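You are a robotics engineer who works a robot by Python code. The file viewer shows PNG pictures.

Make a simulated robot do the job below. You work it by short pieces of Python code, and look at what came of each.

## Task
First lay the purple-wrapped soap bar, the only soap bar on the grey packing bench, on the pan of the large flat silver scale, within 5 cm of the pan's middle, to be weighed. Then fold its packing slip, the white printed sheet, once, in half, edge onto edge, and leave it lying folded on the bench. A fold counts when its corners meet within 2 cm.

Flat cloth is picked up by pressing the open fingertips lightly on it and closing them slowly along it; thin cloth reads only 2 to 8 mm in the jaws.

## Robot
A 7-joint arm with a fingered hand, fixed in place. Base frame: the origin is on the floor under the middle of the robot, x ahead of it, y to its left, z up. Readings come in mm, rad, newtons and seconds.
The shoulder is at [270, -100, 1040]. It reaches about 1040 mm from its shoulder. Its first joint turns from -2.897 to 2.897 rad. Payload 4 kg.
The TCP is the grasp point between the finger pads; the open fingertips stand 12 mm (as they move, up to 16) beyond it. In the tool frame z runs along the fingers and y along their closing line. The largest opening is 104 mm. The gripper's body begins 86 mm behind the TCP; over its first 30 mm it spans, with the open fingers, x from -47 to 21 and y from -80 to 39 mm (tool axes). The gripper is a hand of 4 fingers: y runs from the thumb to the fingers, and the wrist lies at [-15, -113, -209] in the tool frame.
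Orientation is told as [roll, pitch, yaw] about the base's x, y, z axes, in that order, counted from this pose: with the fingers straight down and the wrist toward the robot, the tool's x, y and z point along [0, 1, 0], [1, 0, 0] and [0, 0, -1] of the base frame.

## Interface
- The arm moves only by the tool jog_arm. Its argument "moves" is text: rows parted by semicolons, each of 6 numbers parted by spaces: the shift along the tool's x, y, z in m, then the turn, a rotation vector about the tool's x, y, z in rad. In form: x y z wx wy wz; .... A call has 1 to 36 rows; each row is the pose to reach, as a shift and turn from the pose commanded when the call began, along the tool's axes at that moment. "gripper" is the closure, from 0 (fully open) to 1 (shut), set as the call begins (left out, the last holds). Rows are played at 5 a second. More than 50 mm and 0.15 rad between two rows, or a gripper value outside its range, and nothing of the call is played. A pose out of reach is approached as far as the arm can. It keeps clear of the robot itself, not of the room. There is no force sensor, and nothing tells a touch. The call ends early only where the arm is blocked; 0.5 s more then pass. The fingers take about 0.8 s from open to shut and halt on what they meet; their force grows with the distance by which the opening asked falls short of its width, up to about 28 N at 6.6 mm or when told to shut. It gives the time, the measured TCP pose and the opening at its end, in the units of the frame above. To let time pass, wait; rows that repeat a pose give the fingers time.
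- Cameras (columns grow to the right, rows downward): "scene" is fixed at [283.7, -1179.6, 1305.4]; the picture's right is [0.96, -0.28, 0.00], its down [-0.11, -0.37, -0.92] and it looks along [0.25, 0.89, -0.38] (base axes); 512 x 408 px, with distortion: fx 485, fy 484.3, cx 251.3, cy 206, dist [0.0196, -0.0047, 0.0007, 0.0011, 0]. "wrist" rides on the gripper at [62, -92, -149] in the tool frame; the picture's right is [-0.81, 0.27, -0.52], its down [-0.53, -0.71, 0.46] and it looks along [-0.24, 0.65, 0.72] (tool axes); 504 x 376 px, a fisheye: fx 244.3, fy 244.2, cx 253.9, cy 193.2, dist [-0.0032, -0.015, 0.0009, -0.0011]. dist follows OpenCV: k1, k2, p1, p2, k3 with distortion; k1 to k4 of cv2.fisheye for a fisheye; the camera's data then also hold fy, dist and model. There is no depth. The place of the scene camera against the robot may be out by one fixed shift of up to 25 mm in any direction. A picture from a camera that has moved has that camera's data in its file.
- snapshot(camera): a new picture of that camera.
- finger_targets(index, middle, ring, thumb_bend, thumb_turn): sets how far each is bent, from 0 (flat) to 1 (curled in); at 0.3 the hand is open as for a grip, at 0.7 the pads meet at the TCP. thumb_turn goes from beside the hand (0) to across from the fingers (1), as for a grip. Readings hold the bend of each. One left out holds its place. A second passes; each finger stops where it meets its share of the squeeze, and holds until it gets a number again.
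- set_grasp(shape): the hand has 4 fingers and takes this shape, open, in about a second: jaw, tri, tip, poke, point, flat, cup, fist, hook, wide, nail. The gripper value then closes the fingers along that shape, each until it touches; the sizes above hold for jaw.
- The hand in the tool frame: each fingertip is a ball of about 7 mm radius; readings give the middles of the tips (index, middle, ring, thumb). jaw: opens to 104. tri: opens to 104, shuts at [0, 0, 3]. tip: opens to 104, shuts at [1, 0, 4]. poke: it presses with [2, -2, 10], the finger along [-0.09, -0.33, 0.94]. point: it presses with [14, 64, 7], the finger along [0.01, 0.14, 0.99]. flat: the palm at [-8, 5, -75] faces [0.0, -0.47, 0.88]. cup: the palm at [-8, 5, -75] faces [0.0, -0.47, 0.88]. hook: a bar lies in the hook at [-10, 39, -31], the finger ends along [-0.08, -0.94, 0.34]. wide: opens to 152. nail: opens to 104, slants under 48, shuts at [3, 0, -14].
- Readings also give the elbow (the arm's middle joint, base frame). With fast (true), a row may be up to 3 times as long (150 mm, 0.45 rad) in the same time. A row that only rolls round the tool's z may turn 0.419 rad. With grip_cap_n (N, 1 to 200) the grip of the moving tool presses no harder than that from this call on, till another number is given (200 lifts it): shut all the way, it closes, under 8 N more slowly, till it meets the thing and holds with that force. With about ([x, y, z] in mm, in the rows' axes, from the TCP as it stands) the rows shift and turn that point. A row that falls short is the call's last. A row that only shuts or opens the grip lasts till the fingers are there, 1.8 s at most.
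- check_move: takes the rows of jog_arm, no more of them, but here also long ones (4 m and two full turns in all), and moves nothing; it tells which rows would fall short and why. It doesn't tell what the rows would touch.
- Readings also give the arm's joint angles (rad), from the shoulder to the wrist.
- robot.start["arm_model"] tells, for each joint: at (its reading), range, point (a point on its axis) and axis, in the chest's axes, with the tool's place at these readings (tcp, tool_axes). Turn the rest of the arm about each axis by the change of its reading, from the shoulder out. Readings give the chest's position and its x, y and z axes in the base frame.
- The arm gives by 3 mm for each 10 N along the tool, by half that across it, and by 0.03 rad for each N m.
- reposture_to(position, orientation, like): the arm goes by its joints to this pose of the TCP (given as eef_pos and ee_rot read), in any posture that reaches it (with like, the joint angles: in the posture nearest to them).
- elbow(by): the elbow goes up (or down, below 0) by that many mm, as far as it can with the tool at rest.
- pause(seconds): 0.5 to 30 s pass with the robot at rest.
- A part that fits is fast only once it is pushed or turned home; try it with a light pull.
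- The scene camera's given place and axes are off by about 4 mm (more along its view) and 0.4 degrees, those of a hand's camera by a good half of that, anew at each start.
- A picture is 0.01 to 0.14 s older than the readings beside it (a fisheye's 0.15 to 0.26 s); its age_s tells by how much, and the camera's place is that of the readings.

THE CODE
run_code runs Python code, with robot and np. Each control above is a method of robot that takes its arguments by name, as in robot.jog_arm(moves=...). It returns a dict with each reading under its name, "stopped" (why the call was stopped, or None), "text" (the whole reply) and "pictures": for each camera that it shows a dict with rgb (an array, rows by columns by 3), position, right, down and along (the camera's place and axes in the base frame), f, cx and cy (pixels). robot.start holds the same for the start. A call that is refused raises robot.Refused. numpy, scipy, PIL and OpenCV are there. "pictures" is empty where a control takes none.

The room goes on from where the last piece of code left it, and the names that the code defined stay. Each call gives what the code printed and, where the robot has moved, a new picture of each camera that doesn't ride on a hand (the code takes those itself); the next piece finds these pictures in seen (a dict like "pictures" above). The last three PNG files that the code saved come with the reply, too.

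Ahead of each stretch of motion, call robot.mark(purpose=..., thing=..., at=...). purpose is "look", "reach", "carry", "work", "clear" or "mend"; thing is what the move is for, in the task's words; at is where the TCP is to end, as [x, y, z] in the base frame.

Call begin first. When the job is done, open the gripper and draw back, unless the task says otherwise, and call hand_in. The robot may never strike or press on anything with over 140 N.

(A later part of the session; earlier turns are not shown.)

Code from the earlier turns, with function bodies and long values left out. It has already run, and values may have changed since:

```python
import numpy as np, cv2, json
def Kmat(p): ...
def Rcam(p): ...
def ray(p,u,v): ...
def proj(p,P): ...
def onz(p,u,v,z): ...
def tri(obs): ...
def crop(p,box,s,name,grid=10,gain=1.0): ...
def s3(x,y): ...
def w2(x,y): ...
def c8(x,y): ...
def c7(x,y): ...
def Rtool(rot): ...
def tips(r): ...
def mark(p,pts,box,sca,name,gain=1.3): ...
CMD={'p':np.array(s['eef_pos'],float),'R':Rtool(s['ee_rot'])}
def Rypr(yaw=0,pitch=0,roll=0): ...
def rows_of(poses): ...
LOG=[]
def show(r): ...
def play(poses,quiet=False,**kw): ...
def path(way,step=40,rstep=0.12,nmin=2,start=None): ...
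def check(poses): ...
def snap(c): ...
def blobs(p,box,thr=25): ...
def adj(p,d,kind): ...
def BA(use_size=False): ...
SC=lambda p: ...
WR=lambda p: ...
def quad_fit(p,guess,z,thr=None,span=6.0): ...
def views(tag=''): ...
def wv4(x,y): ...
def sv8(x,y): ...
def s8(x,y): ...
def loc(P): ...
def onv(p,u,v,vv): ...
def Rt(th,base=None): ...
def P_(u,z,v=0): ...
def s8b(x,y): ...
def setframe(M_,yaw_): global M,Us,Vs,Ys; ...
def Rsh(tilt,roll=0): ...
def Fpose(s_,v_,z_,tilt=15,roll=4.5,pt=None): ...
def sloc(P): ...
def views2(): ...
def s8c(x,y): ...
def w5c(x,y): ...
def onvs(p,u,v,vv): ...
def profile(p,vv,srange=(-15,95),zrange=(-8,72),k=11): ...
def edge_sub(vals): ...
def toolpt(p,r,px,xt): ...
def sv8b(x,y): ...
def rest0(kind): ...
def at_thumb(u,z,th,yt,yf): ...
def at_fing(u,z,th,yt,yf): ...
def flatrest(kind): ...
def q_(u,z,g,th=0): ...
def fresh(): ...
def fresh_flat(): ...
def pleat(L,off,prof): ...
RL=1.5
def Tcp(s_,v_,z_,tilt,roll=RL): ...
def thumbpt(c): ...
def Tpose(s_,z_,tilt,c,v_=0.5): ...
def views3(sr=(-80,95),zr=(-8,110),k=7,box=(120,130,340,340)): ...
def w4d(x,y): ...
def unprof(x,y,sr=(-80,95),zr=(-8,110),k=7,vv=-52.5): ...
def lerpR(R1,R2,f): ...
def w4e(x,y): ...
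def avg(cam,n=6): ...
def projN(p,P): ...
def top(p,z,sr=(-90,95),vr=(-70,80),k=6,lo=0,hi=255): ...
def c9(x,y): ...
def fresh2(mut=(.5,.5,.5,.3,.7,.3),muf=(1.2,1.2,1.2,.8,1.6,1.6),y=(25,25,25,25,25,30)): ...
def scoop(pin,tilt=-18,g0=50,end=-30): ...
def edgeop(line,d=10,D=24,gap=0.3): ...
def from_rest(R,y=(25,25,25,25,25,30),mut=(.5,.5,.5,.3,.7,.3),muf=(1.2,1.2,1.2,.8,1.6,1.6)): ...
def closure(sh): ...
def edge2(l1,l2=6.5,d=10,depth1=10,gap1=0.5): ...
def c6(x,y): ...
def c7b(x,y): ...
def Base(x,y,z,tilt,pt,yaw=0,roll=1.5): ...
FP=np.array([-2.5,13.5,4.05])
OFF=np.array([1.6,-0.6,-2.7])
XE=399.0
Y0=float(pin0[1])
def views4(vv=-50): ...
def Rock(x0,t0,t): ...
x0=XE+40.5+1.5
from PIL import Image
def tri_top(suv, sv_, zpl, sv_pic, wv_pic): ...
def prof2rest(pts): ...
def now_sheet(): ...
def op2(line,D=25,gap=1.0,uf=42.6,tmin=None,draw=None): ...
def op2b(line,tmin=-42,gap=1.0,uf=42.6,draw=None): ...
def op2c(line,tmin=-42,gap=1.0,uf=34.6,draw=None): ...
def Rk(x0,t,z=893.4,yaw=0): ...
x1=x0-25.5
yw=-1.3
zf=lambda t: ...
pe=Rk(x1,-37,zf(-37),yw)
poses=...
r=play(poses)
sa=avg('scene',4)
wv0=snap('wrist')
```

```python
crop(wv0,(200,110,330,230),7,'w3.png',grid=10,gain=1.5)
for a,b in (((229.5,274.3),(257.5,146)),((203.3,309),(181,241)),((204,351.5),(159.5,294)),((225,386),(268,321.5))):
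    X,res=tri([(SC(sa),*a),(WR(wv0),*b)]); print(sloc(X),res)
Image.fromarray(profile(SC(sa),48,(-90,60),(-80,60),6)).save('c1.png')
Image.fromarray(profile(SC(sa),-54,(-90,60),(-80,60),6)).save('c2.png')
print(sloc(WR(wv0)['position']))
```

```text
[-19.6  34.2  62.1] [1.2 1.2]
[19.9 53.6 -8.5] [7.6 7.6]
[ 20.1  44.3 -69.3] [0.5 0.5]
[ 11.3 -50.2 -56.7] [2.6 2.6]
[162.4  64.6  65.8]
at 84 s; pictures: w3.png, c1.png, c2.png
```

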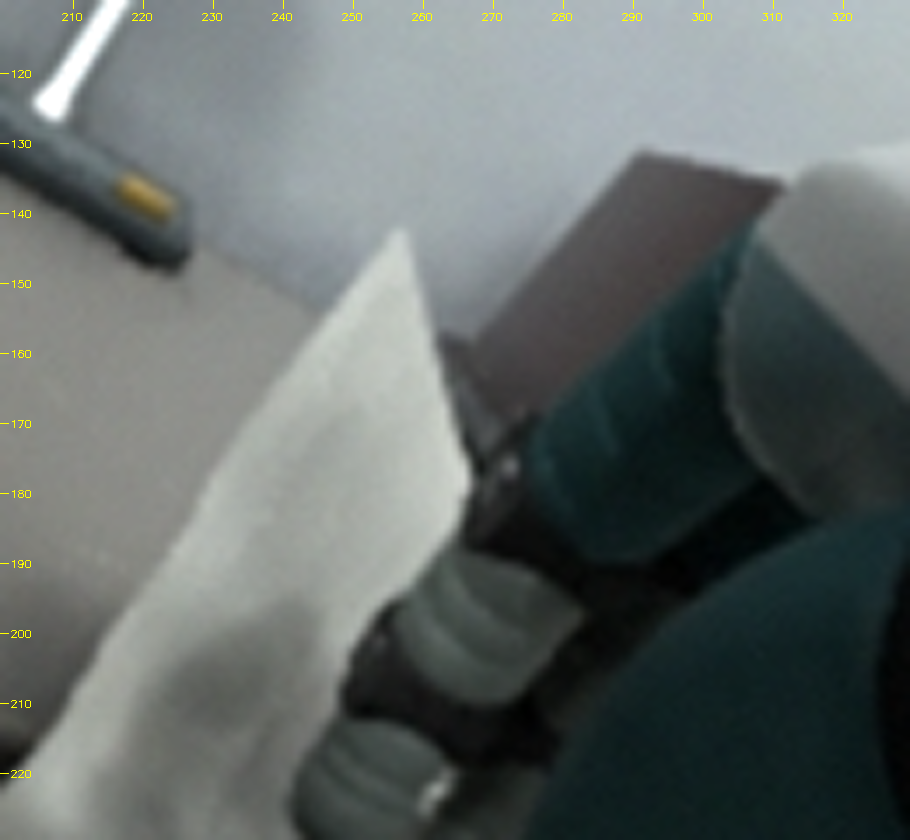

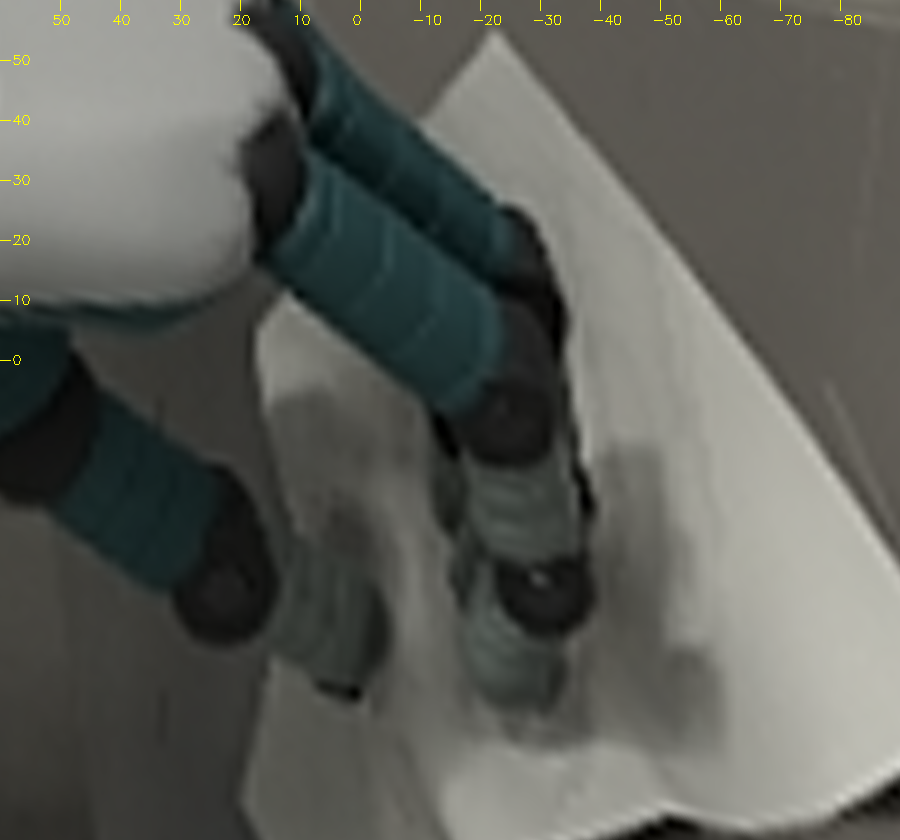

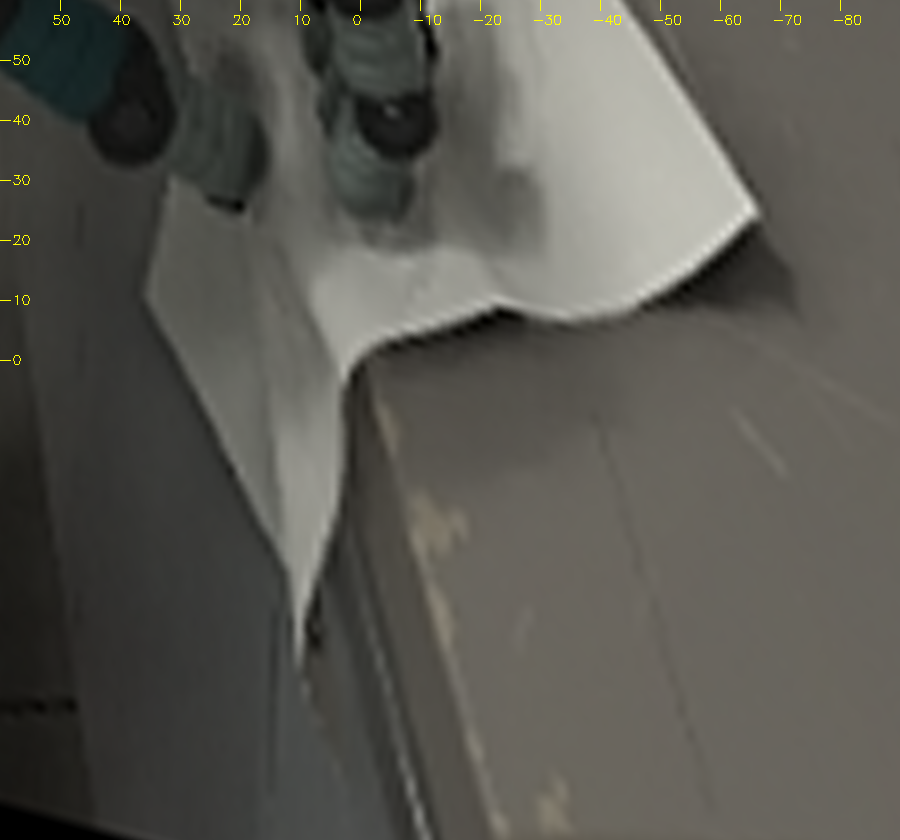

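```python
pe=Rk(x1,22,zf(22),yw)
robot.mark(purpose="work",thing="packing slip",at=[float(v) for v in pe[0]-OFF])
poses=[Rk(x1,t,zf(t),yw) for t in (-35,-30,-23,-15,-7,1,9,16,20,22)]
r=play(poses)
print(r['fingertips']); print([sloc(t) for t in tips(r)])
sa=avg('scene',4); wv=snap('wrist')
crop(sa,(165,270,310,400),8,'c2.png',grid=10,gain=1.1)
Image.fromarray(top(WR(wv),3,(-95,95),(-70,75),5,20,220)).save('w2.png')
```

```text
{'t': 87.0, 'eef_pos': [405.8, -629.3, 903.5], 'ee_rot': [0.029, 0.383, -0.012], 'width': 10.7, 'bend': [0.67, 0.66, 0.65, 0.66, 1.0], 'stopped': None}
 tips [[416.2, -623.3, 895.0], [414.5, -640.8, 895.6], [418.1, -657.0, 897.7], [392.7, -629.2, 905.5]] 
 q [1.339, 0.567, -0.051, 1.78, 0.41, 0.803, -1.646] cmd [ 407.1 -630.6  899.6]
[[6.0, 12.8, 4.2], [-11.5, 11.1, 3.7], [-27.6, 13.9, -0.1], [-0.1, -12.9, 3.0]]
[array([-17.2,   9.1,   5. ]), array([-15.5,  -8.3,   5.6]), array([-19.1, -24.6,   7.7]), array([ 6.3,  3.3, 15.5])]
at 87 s; pictures: scene, c2.png, w2.png
```

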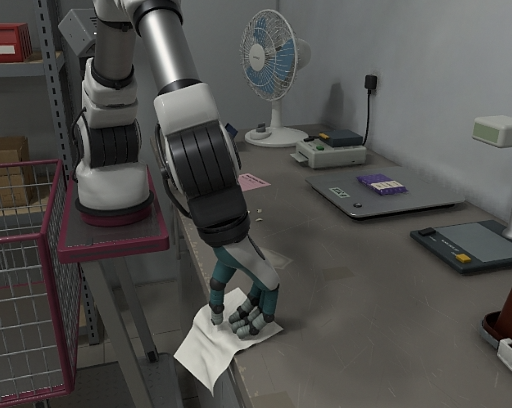

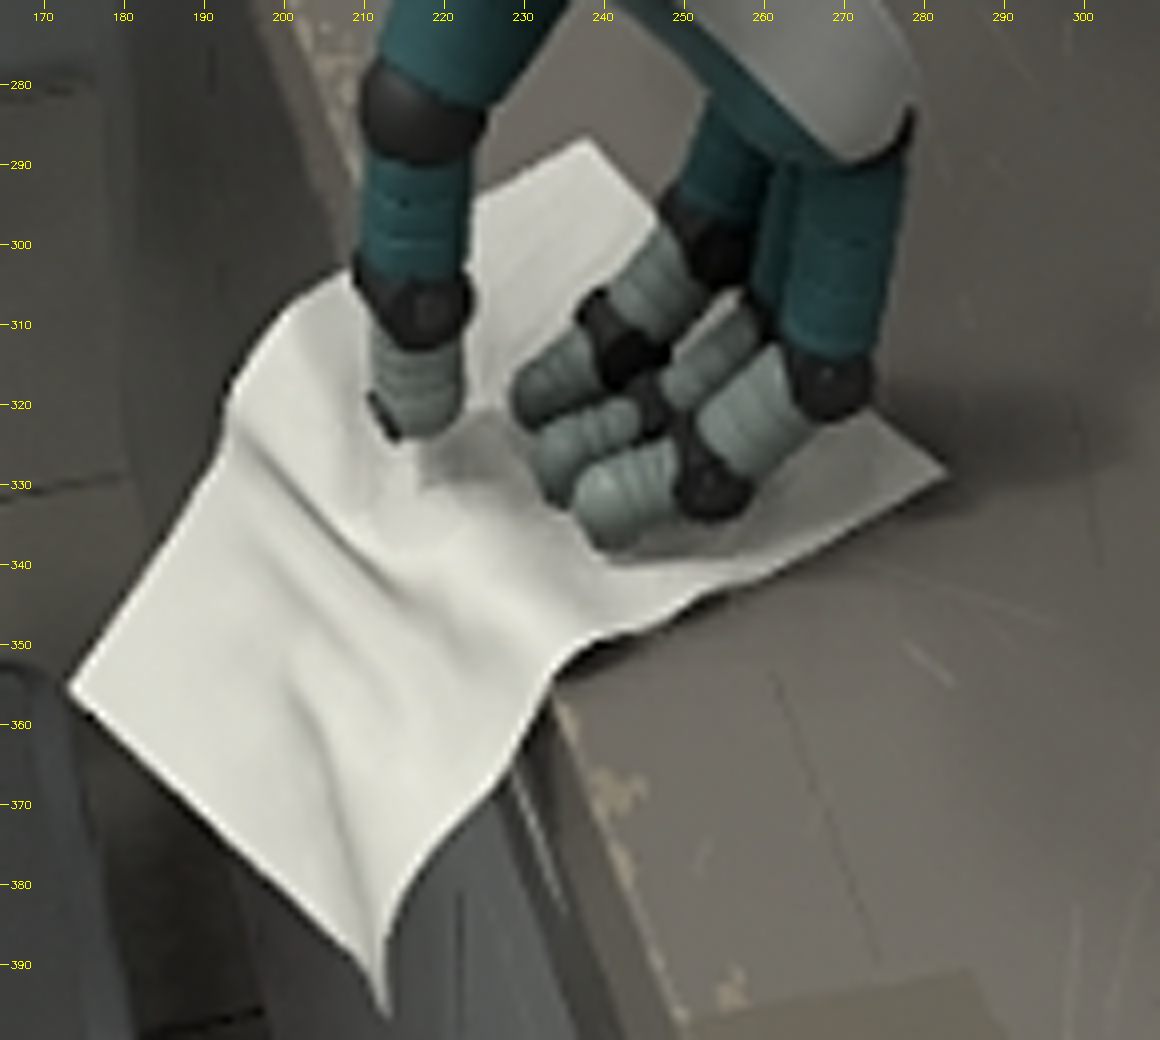

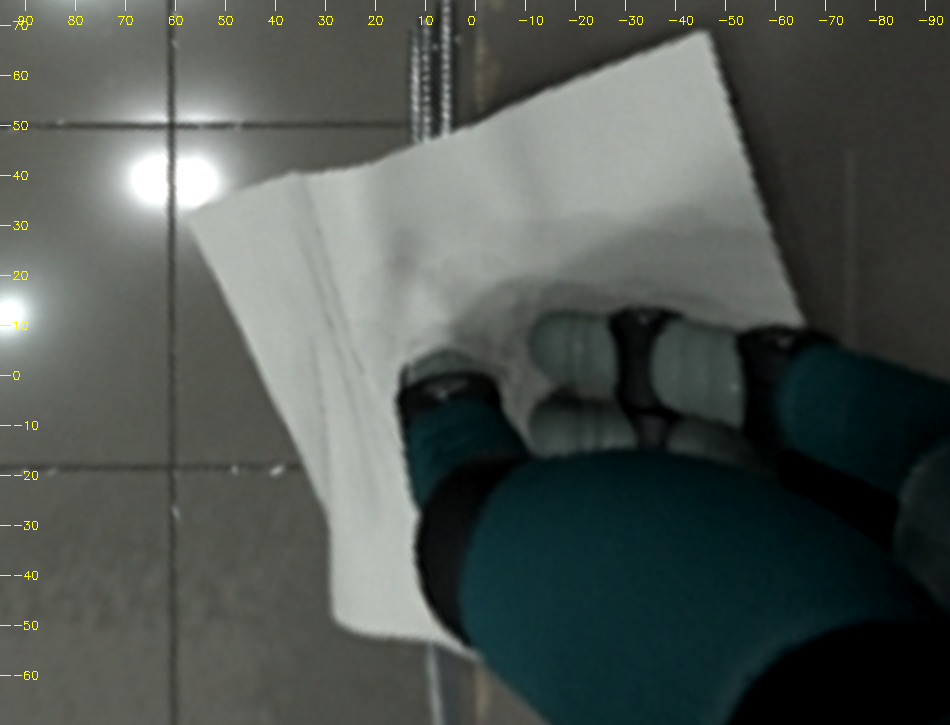

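```python
sv=sa
print(tri_top((173,355.5),(57.5,32),3,sv,wv))
print(tri_top((213,396.5),(28,-48.5),3,sv,wv))
print(tri_top((237.7,286.8),(-46.5,69),3,sv,wv))
ps=SC(sa)
for z in (0,5,10): print(z,sloc(onz(ps,283.2,328.5,890+z)))
Image.fromarray(wv['rgb']).resize((1008,752),Image.LANCZOS).save('wr.png')
crop(wv,(130,130,330,350),5,'w3.png',grid=20,gain=1.2)
```

```text
(array([ 68.2,  23.9, -49.8]), np.float64(0.5))
(array([ 30.2, -75.7, -42.9]), np.float64(1.1))
(array([-40. ,  68.2,  19. ]), np.float64(0.9))
0 [-80.5 -23.6   0. ]
5 [-78.2 -29.8   5. ]
10 [-75.9 -36.1  10. ]
at 87 s; pictures: wr.png, w3.png
```

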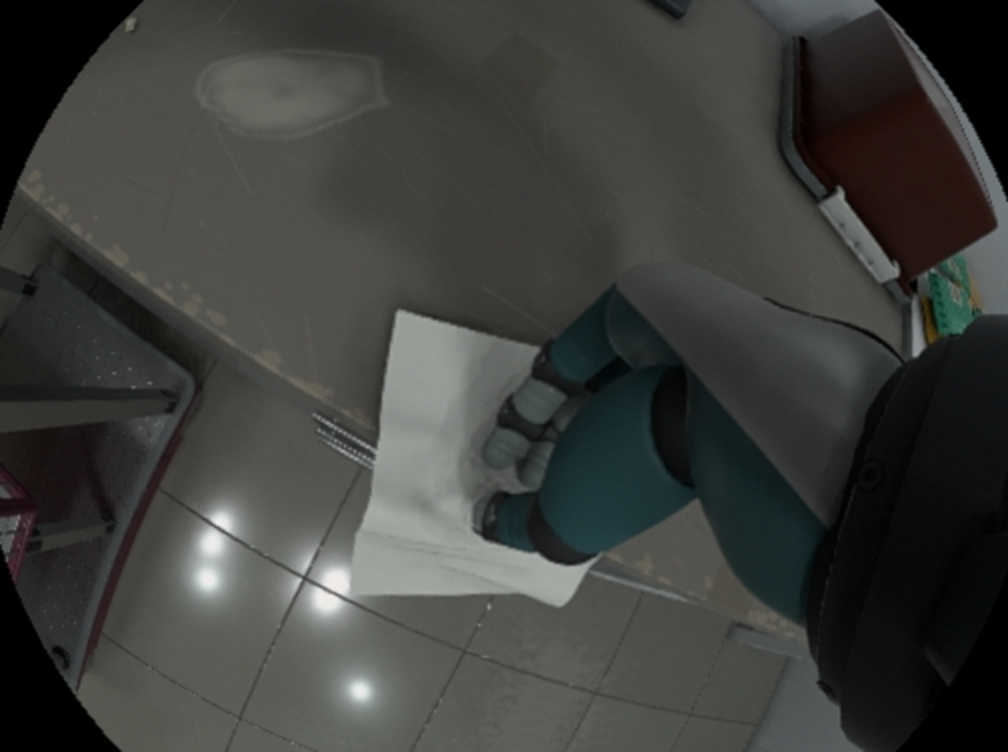

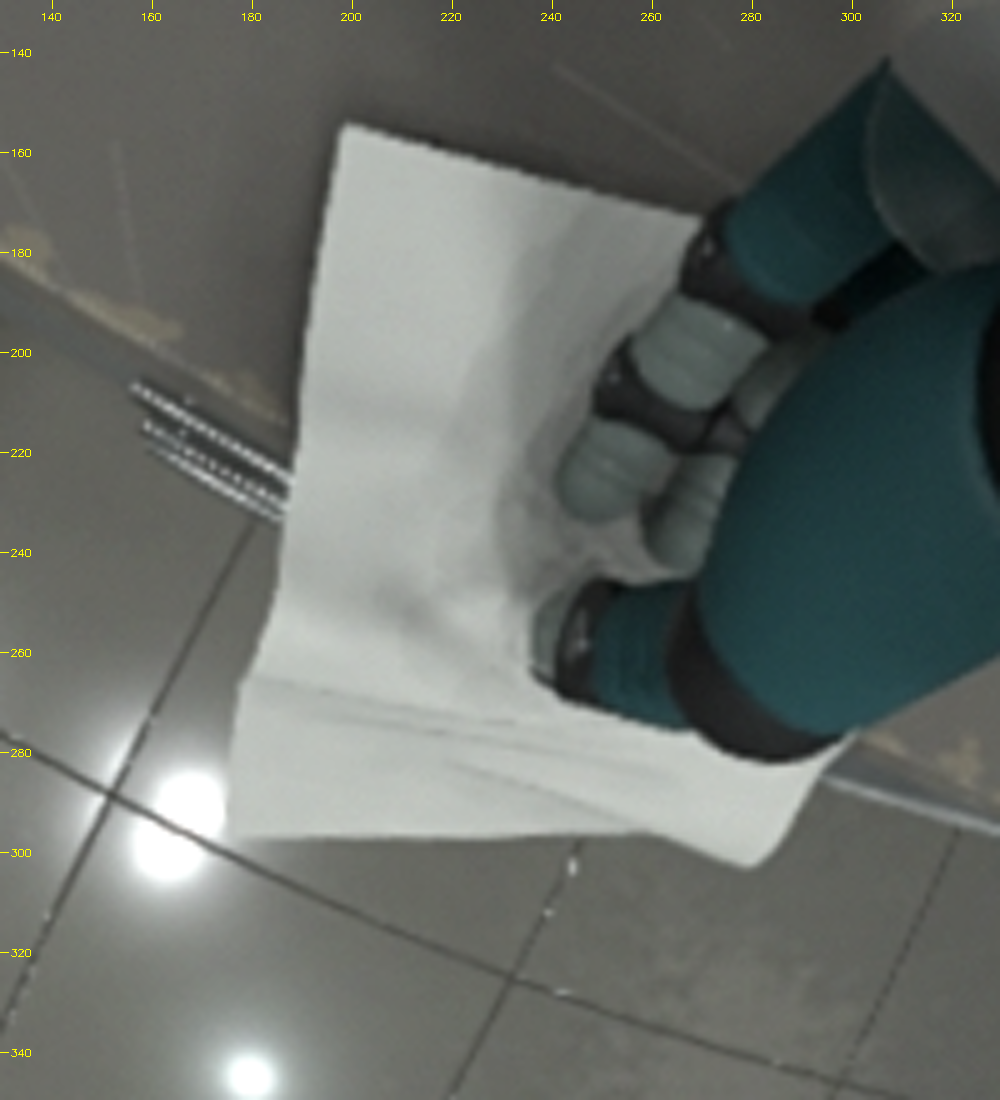

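```python
setframe((391.8,-639),20.3)
sa=avg('scene',8)
a=profile(SC(sa),52.5,(-85,70),(-60,35),7); b=profile(SC(sa),-53,(-85,70),(-60,35),7)
Image.fromarray(a).save('c1.png'); Image.fromarray(b).save('c2.png')
wa=avg('wrist',6)
Image.fromarray(top(WR(wa),3,(-85,75),(-70,70),6,60,210)).save('w2.png')
print([sloc(t) for t in tips(r)])
```

```text
[array([-28.4,   6.2,   5. ]), array([-20.6,  -9.5,   5.6]), array([-18.4, -26. ,   7.7]), array([-4.3,  8.9, 15.5])]
at 87 s; pictures: c1.png, c2.png, w2.png
```

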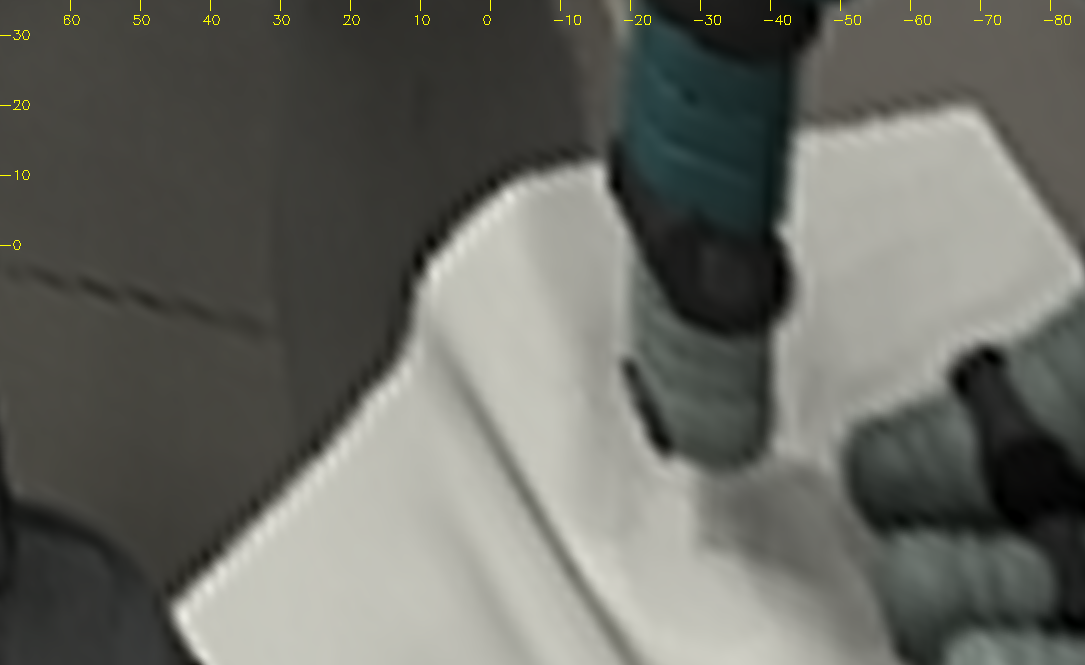

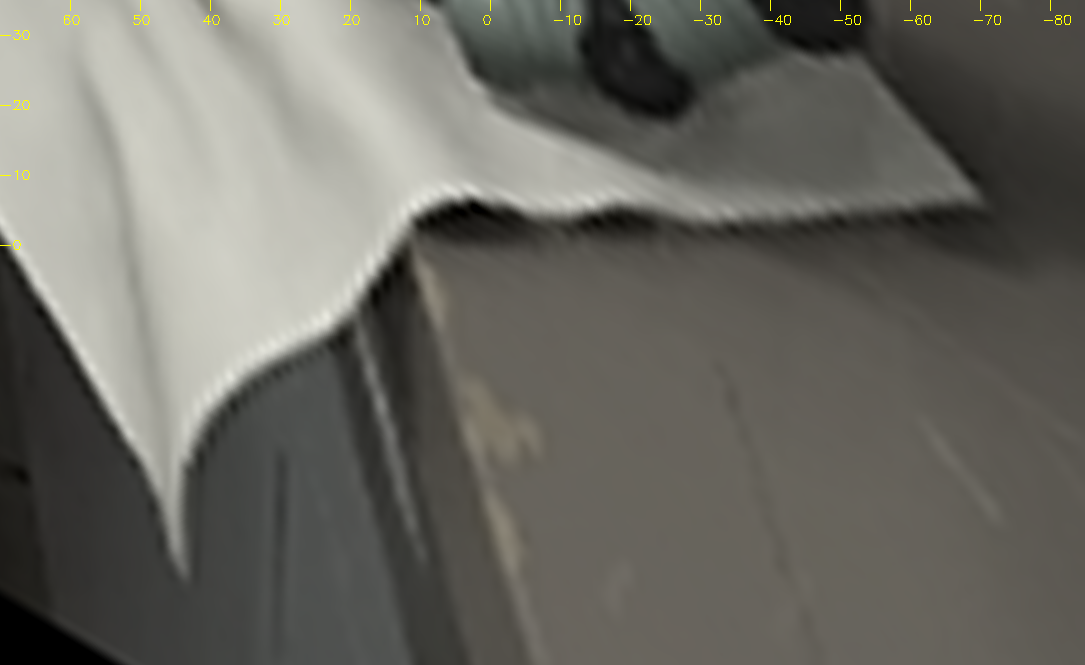

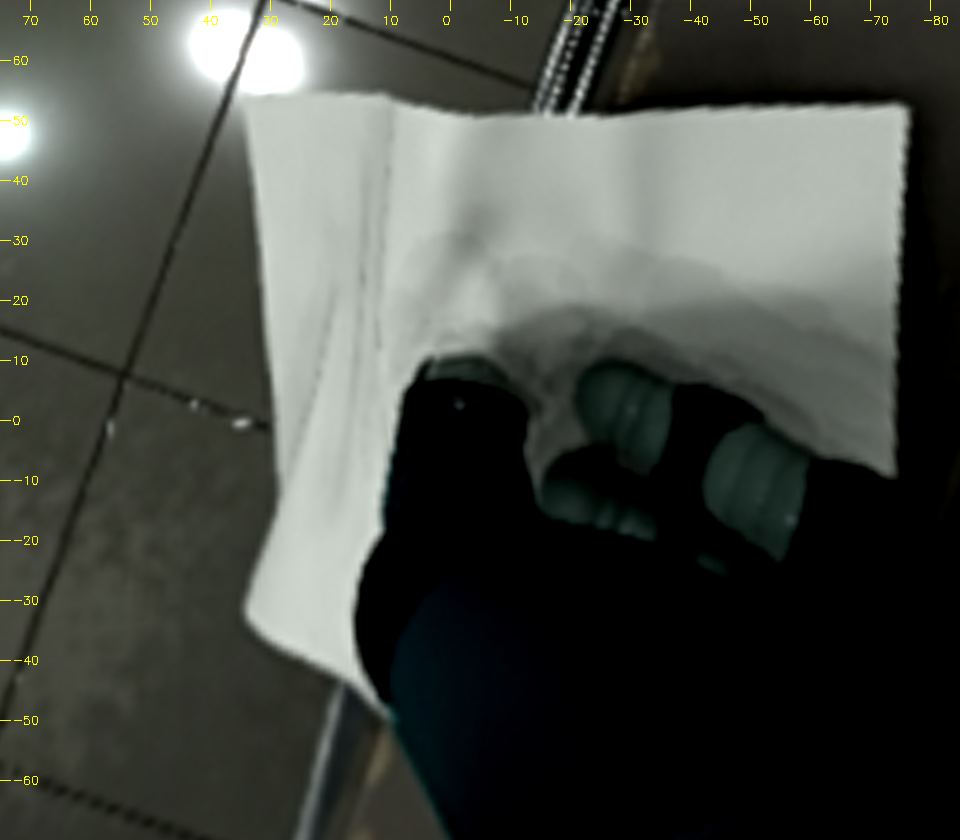

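```python
def Rk2(dx,t=22,z=892.8,yaw=yw,roll=0.5): return Base(x1+dx+7*np.radians(t-14),Y0,z,t,FP,yaw,roll)
pe=Rk2(32)
robot.mark(purpose="work",thing="packing slip",at=[float(v) for v in pe[0]-OFF])
poses=[Rk2(0.5,z=892.9,roll=1.2),Rk2(3),Rk2(8),Rk2(15),Rk2(23),Rk2(29),pe]
r=play(poses)
print(r['fingertips'])
setframe((XE,Y0),0); print([sloc(t) for t in tips(r)])
sa=avg('scene',4); wv=snap('wrist')
crop(sa,(175,260,330,400),7,'c2.png',grid=10,gain=1.1)
Image.fromarray(top(WR(wv),3,(-125,65),(-70,85),5,20,220)).save('w2.png')
```

```text
{'t': 89.1, 'eef_pos': [438.4, -629.3, 902.1], 'ee_rot': [0.001, 0.38, -0.021], 'width': 10.7, 'bend': [0.67, 0.66, 0.65, 0.66, 1.0], 'stopped': None}
 tips [[446.6, -622.4, 895.0], [447.1, -641.0, 894.5], [450.8, -657.2, 897.0], [425.3, -629.1, 904.1]] 
 q [1.288, 0.569, -0.044, 1.775, 0.41, 0.766, -1.597] cmd [ 439.1 -630.3  898.9]
[[7.1, 10.1, 3.6], [-11.5, 11.1, 3.7], [-27.6, 13.9, -0.1], [-0.1, -12.9, 3.0]]
[array([-47.6,  10.1,   5. ]), array([-48.1,  -8.5,   4.5]), array([-51.8, -24.7,   7. ]), array([-26.3,   3.3,  14.1])]
at 89 s; pictures: scene, c2.png, w2.png
```

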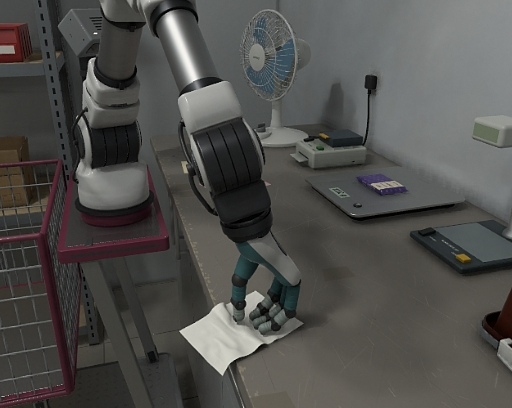

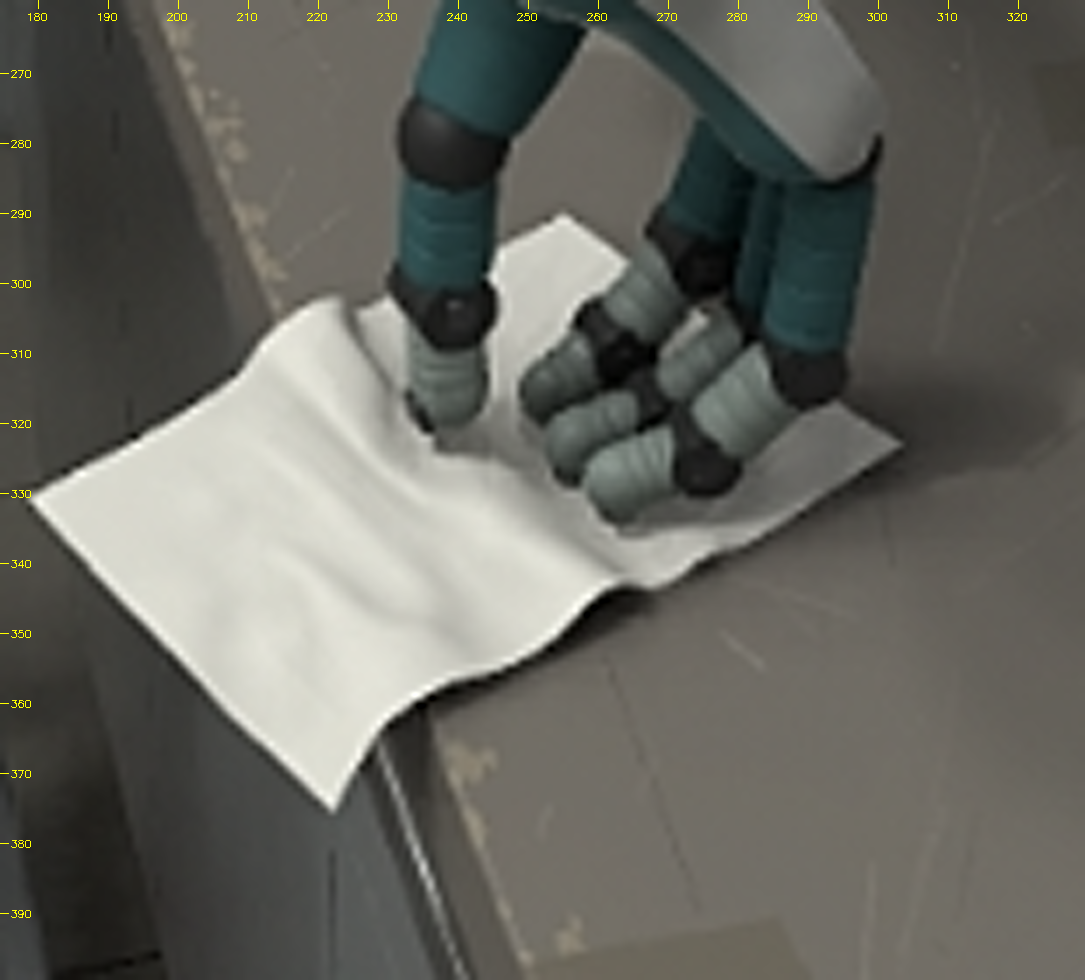

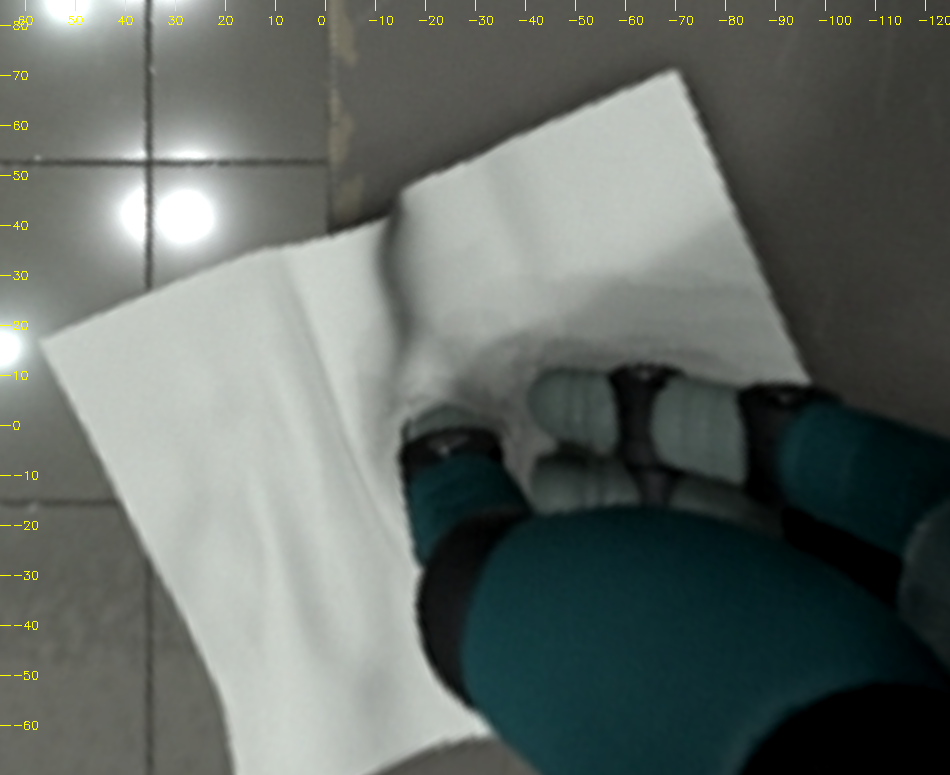

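```python
print(RL)
setframe((505,-640),24)
for tl,z,s_ in ((0,20,0),(0,74,0),(30,74,-5),(55,25,-30),(65,32,-30),(72,45,-30)):
    print(tl,end=' '); check([Tcp(0,0,60,0),Tcp(s_,0,z,tl)])
setframe((XE,Y0),0)
```

```text
1.5
0 every row is in reach
fingertips at the last pose, as now bent (base frame): [[513.0, -628.0, 905.0], [521.0, -644.0, 904.0], [530.0, -659.0, 908.0], [494.0, -644.0, 906.0]]
0 every row is in reach
fingertips at the last pose, as now bent (base frame): [[513.0, -628.0, 959.0], [521.0, -644.0, 958.0], [530.0, -659.0, 962.0], [494.0, -644.0, 960.0]]
30 every row is in reach
fingertips at the last pose, as now bent (base frame): [[514.0, -628.0, 954.0], [522.0, -644.0, 953.0], [533.0, -658.0, 955.0], [499.0, -642.0, 967.0]]
55 every row is in reach
fingertips at the last pose, as now bent (base frame): [[533.0, -619.0, 902.0], [541.0, -636.0, 901.0], [552.0, -649.0, 901.0], [524.0, -631.0, 923.0]]
65 every row is in reach
fingertips at the last pose, as now bent (base frame): [[531.0, -620.0, 909.0], [539.0, -636.0, 908.0], [550.0, -650.0, 907.0], [526.0, -631.0, 931.0]]
72 every row is in reach
fingertips at the last pose, as now bent (base frame): [[530.0, -621.0, 922.0], [537.0, -637.0, 921.0], [548.0, -651.0, 920.0], [527.0, -630.0, 945.0]]
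at 89 s; pictures: scene
```

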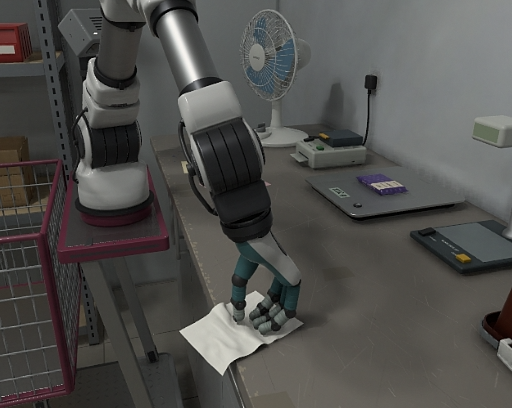

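```python
sa=avg('scene',8); wa=avg('wrist',4)
setframe((XE,Y0),0)
A,_=tri_top((178.7,330.7),(56.7,16.7),3,sa,wa); B,_=tri_top((255,289.7),(-70.3,71.2),3,sa,wa); print(A,B)
print([sloc(onz(SC(sa),303.7,323,890+z)) for z in (3,6,9)])
Aw=M-A[0]*Us+A[1]*Vs; Bw=M-B[0]*Us+B[1]*Vs; d=Bw-Aw; yaw_=np.degrees(np.arctan2(d[1],d[0])); print(yaw_)
U=d/np.linalg.norm(d); V=np.array([-U[1],U[0],0]); setframe((Bw-74*U-52.5*V)[:2],yaw_); print(M)
a=profile(SC(sa),52.5,(-85,80),(-35,35),7); b=profile(SC(sa),-52.5,(-85,80),(-35,35),7)
Image.fromarray(np.vstack([a,b])).save('c1.png')
Image.fromarray(top(WR(wa),3,(-85,80),(-70,70),6,60,210)).save('w2.png')
print([sloc(t) for t in tips(r)])
```

```text
[58.7 15.3 -2.5] [-68.3  71.1   7.1]
[array([-110.7,  -23.6,    3. ]), array([-109.1,  -27.4,    6. ]), array([-107.5,  -31.2,    9. ])]
23.719249679632366
[ 420.66937301 -639.18470202  890.        ]
[array([-30.5,   5. ,   5. ]), array([-23.5, -12.3,   4.5]), array([-20.3, -28.6,   7. ]), array([-8.3,  7.3, 14.1])]
at 89 s; pictures: c1.png, w2.png
```

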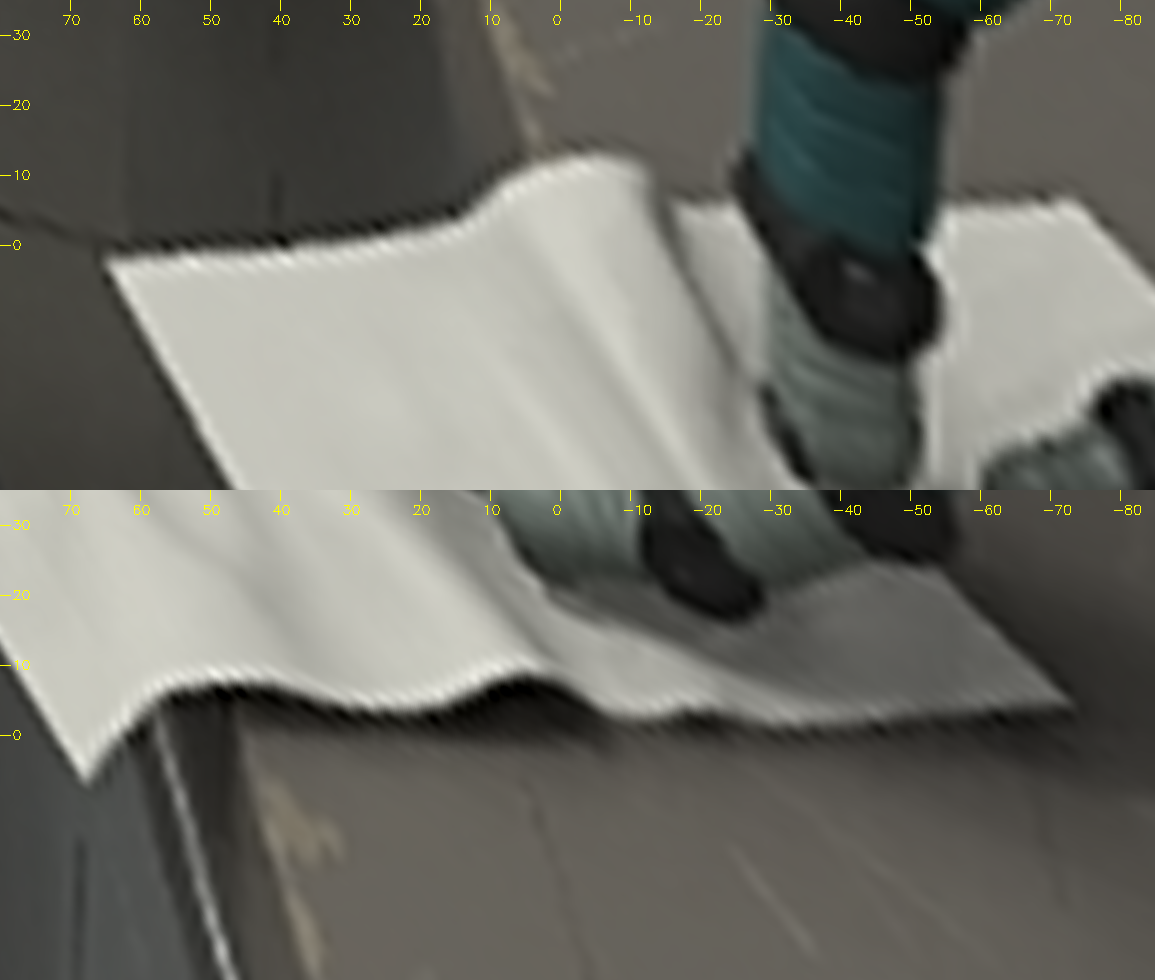

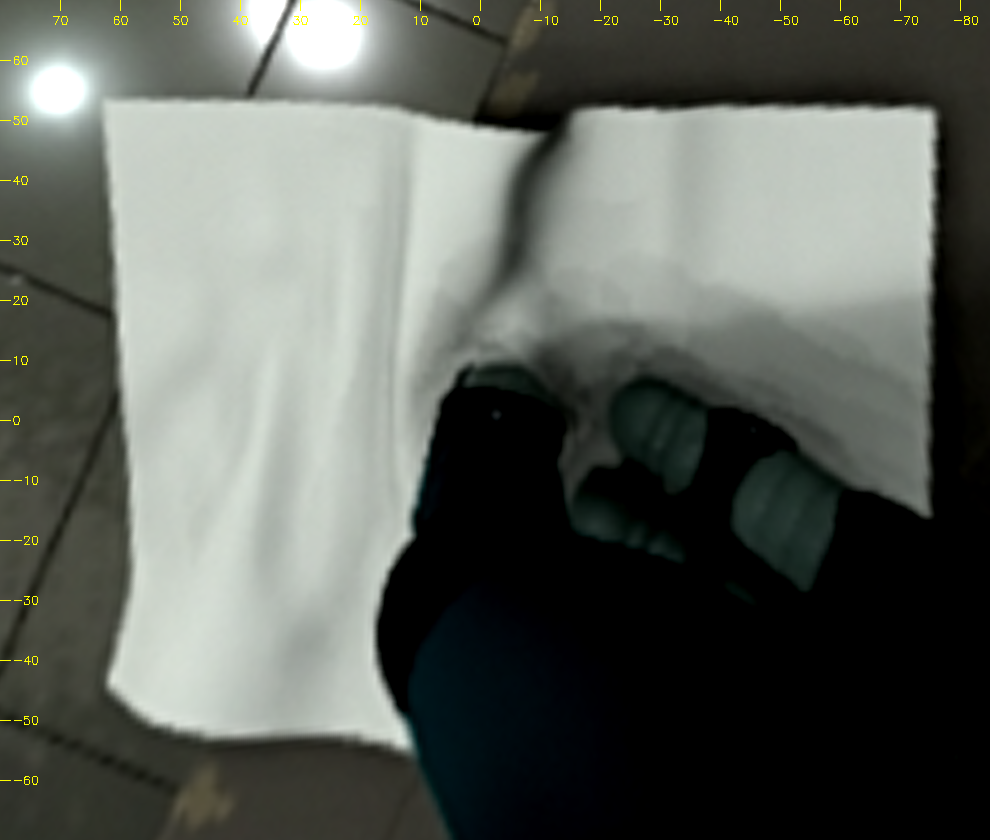

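```python
Mc=M.copy()
setframe(Mc[:2]+[72,0],23.7)
hov=Tcp(0,3,66,4)
robot.mark(purpose="work",thing="packing slip",at=[float(v) for v in Rk2(104,31)[0]-OFF])
poses=[Rk2(34,26),Rk2(40,30),Rk2(51,31),Rk2(66,31),Rk2(82,31),Rk2(95,31),Rk2(102,31),Rk2(104,31)]
poses+=[Rk2(104,31,896),Rk2(104,31,902),Rk2(104,30,911),Rk2(103,28,922)]
poses+=path([Rk2(100,22,940,6),hov],step=16,rstep=0.11,start=poses[-1])
print(len(poses))
r=play(poses)
print(r['fingertips']); print([sloc(t) for t in tips(r)])
sa=avg('scene',6); wa=avg('wrist',4)
crop(sa,(215,250,370,380),7,'c2.png',grid=10,gain=1.1)
Image.fromarray(top(WR(wa),10,(-90,85),(-70,70),6,40,220)).save('w2.png')
a=profile(SC(sa),52.5,(-85,80),(-10,50),7); b=profile(SC(sa),-52.5,(-85,80),(-10,50),7)
Image.fromarray(np.vstack([a,b])).save('c1.png')
```

```text
19
{'t': 93.2, 'eef_pos': [492.0, -635.9, 955.2], 'ee_rot': [0.024, 0.069, 0.417], 'width': 12.1, 'bend': [0.65, 0.65, 0.65, 0.66, 1.0], 'stopped': None}
 tips [[501.6, -625.4, 950.8], [509.2, -640.1, 950.4], [515.8, -655.5, 953.7], [480.1, -641.2, 953.1]] 
 q [1.447, 0.625, 0.154, 1.578, 0.532, 1.124, -2.004] cmd [ 493.1 -637.   953.3]
[[5.6, 13.3, 3.6], [-10.9, 14.3, 3.6], [-27.6, 13.9, -0.1], [-0.1, -12.9, 3.0]]
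[array([-13.7,   9. ,  60.8]), array([-14.7,  -7.5,  60.4]), array([-14.6, -24.3,  63.7]), array([12.4,  3.2, 63.1])]
at 93 s; pictures: scene, c2.png, w2.png, c1.png
```

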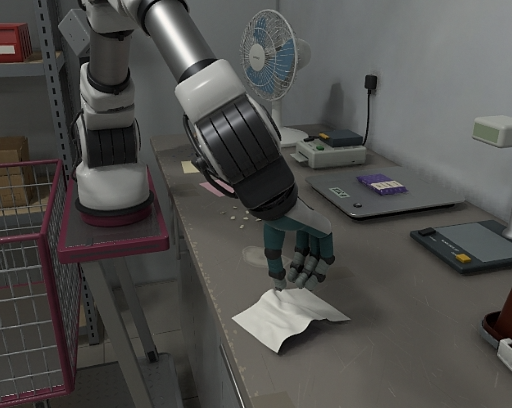

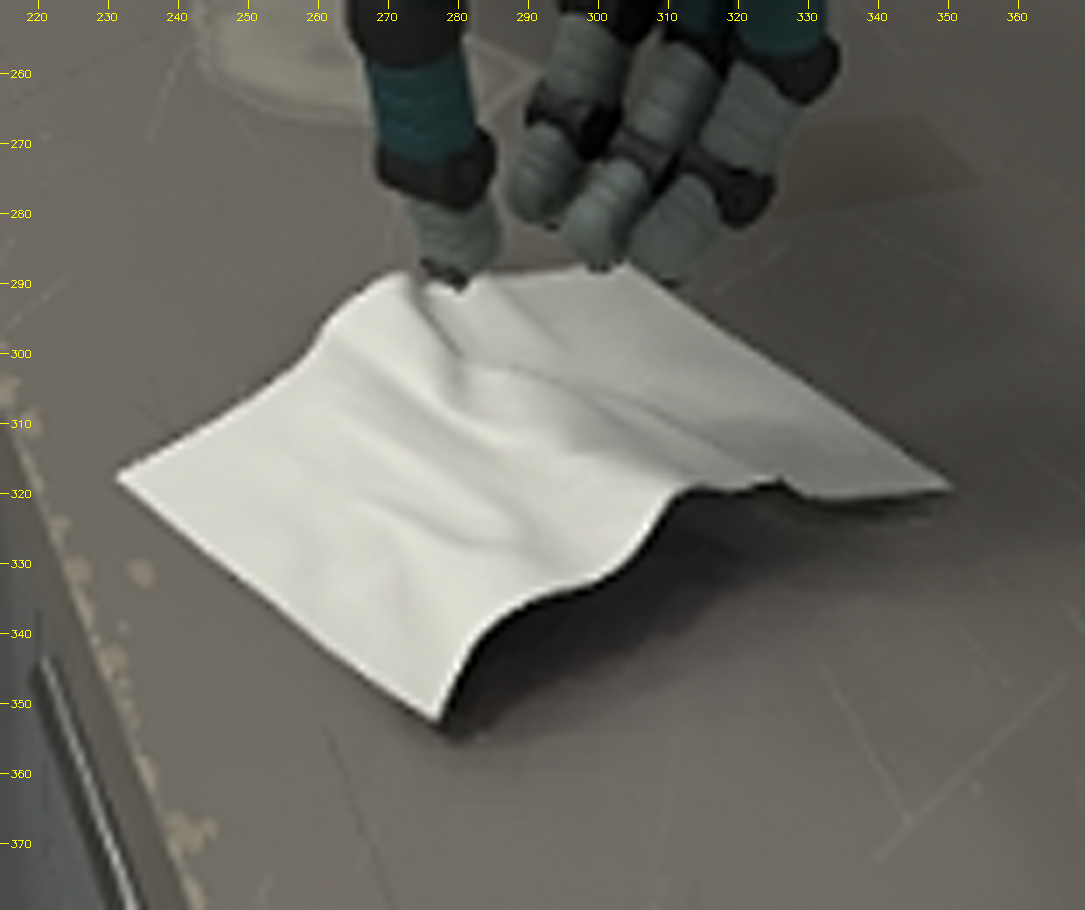

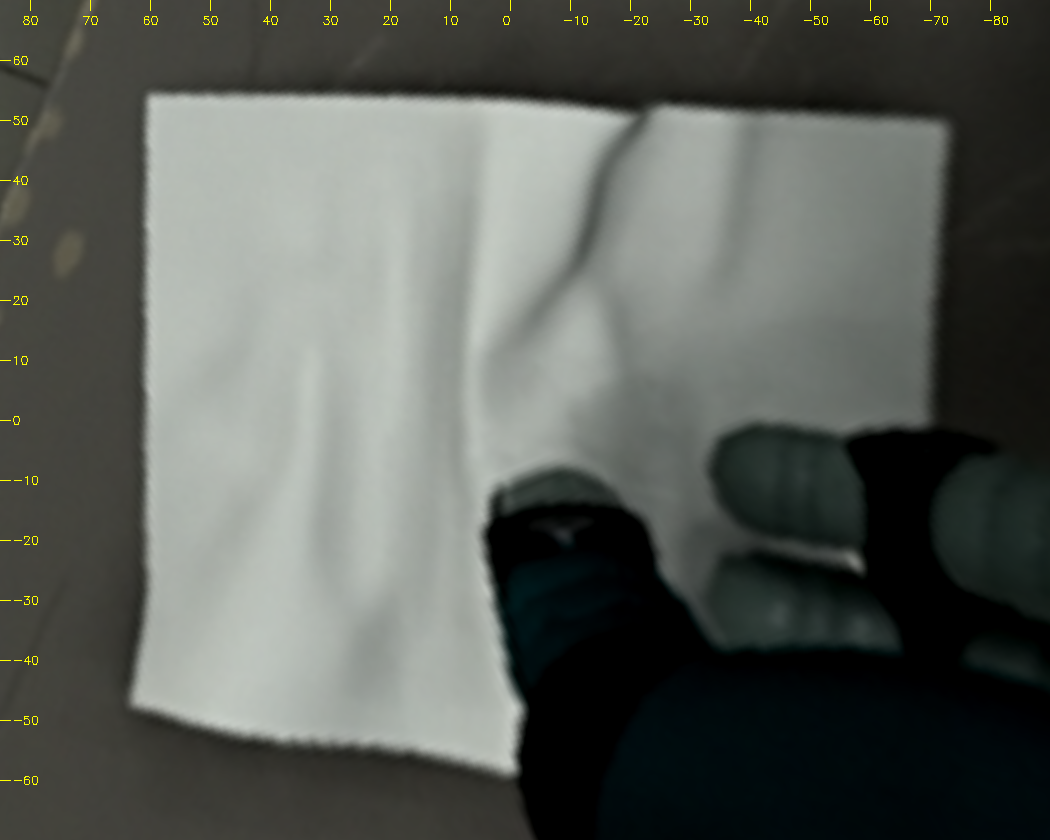

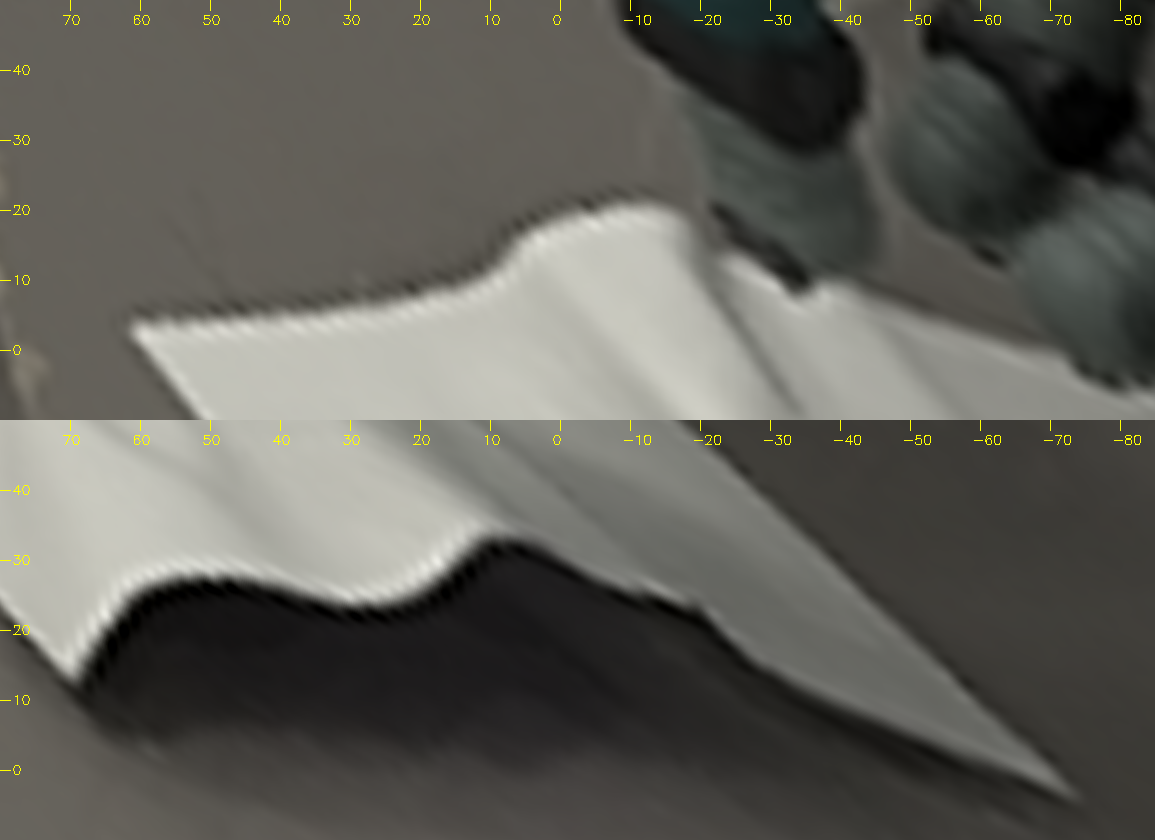

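```python
def W(q): return M-q[0]*Us+q[1]*Vs+np.array([0,0,q[2]])
NP,e1=tri_top((230.8,317.7),(60.7,54.5),10,sa,wa); FPp,e2=tri_top((304.7,287.3),(-73.2,50),10,sa,wa); NM,e3=tri_top((277.2,353),(63.3,-47.7),10,sa,wa)
print(NP,e1,FPp,e2,NM,e3)
print([sloc(onz(SC(sa),351,319.3,890+z)) for z in (0,2,4)])
NPw,FPw,NMw=W(NP),W(FPp),W(NM); FMw=onz(SC(sa),351,319.3,892)
print(NPw,FPw,NMw,FMw)
d=(FPw+FMw-NPw-NMw); yaw_=np.degrees(np.arctan2(d[1],d[0])); print(yaw_)
setframe(((NPw+FPw+NMw+FMw)/4)[:2],yaw_); print(M,[sloc(x) for x in (NPw,FPw,NMw,FMw)])
Image.fromarray(top(WR(wa),15,(-85,85),(-70,70),6,60,210)).save('w2.png')
a=profile(SC(sa),52,(-80,80),(-10,45),7); b=profile(SC(sa),-52,(-80,80),(-10,45),7)
Image.fromarray(np.vstack([a,b])).save('c1.png')
print(sloc(WR(wa)['position']))
```

```text
[60.1 54.4  1.4] 0.6 [-83.8  49.2  -4.1] 0.4 [ 64.  -48.6   6.9] 2.3
[array([-69.6, -56.3,   0. ]), array([-67.3, -58. ,   2. ]), array([-65. , -59.7,   4. ])]
[ 415.7720921  -613.52971831  891.4       ] [ 549.62606772 -560.45087874  885.9       ] [ 453.60162898 -709.41056176  896.9       ] [ 577.63024915 -665.22629145  892.        ]
20.664490441098827
[ 499.15750948 -637.15436256  890.        ] [array([69.7, 51.5,  1.4]), array([-74.3,  54. ,  -4.1]), array([ 68.1, -51.5,   6.9]), array([-63.5, -54. ,   2. ])]
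[ 89.8  56.5 218.2]
at 93 s; pictures: w2.png, c1.png
```

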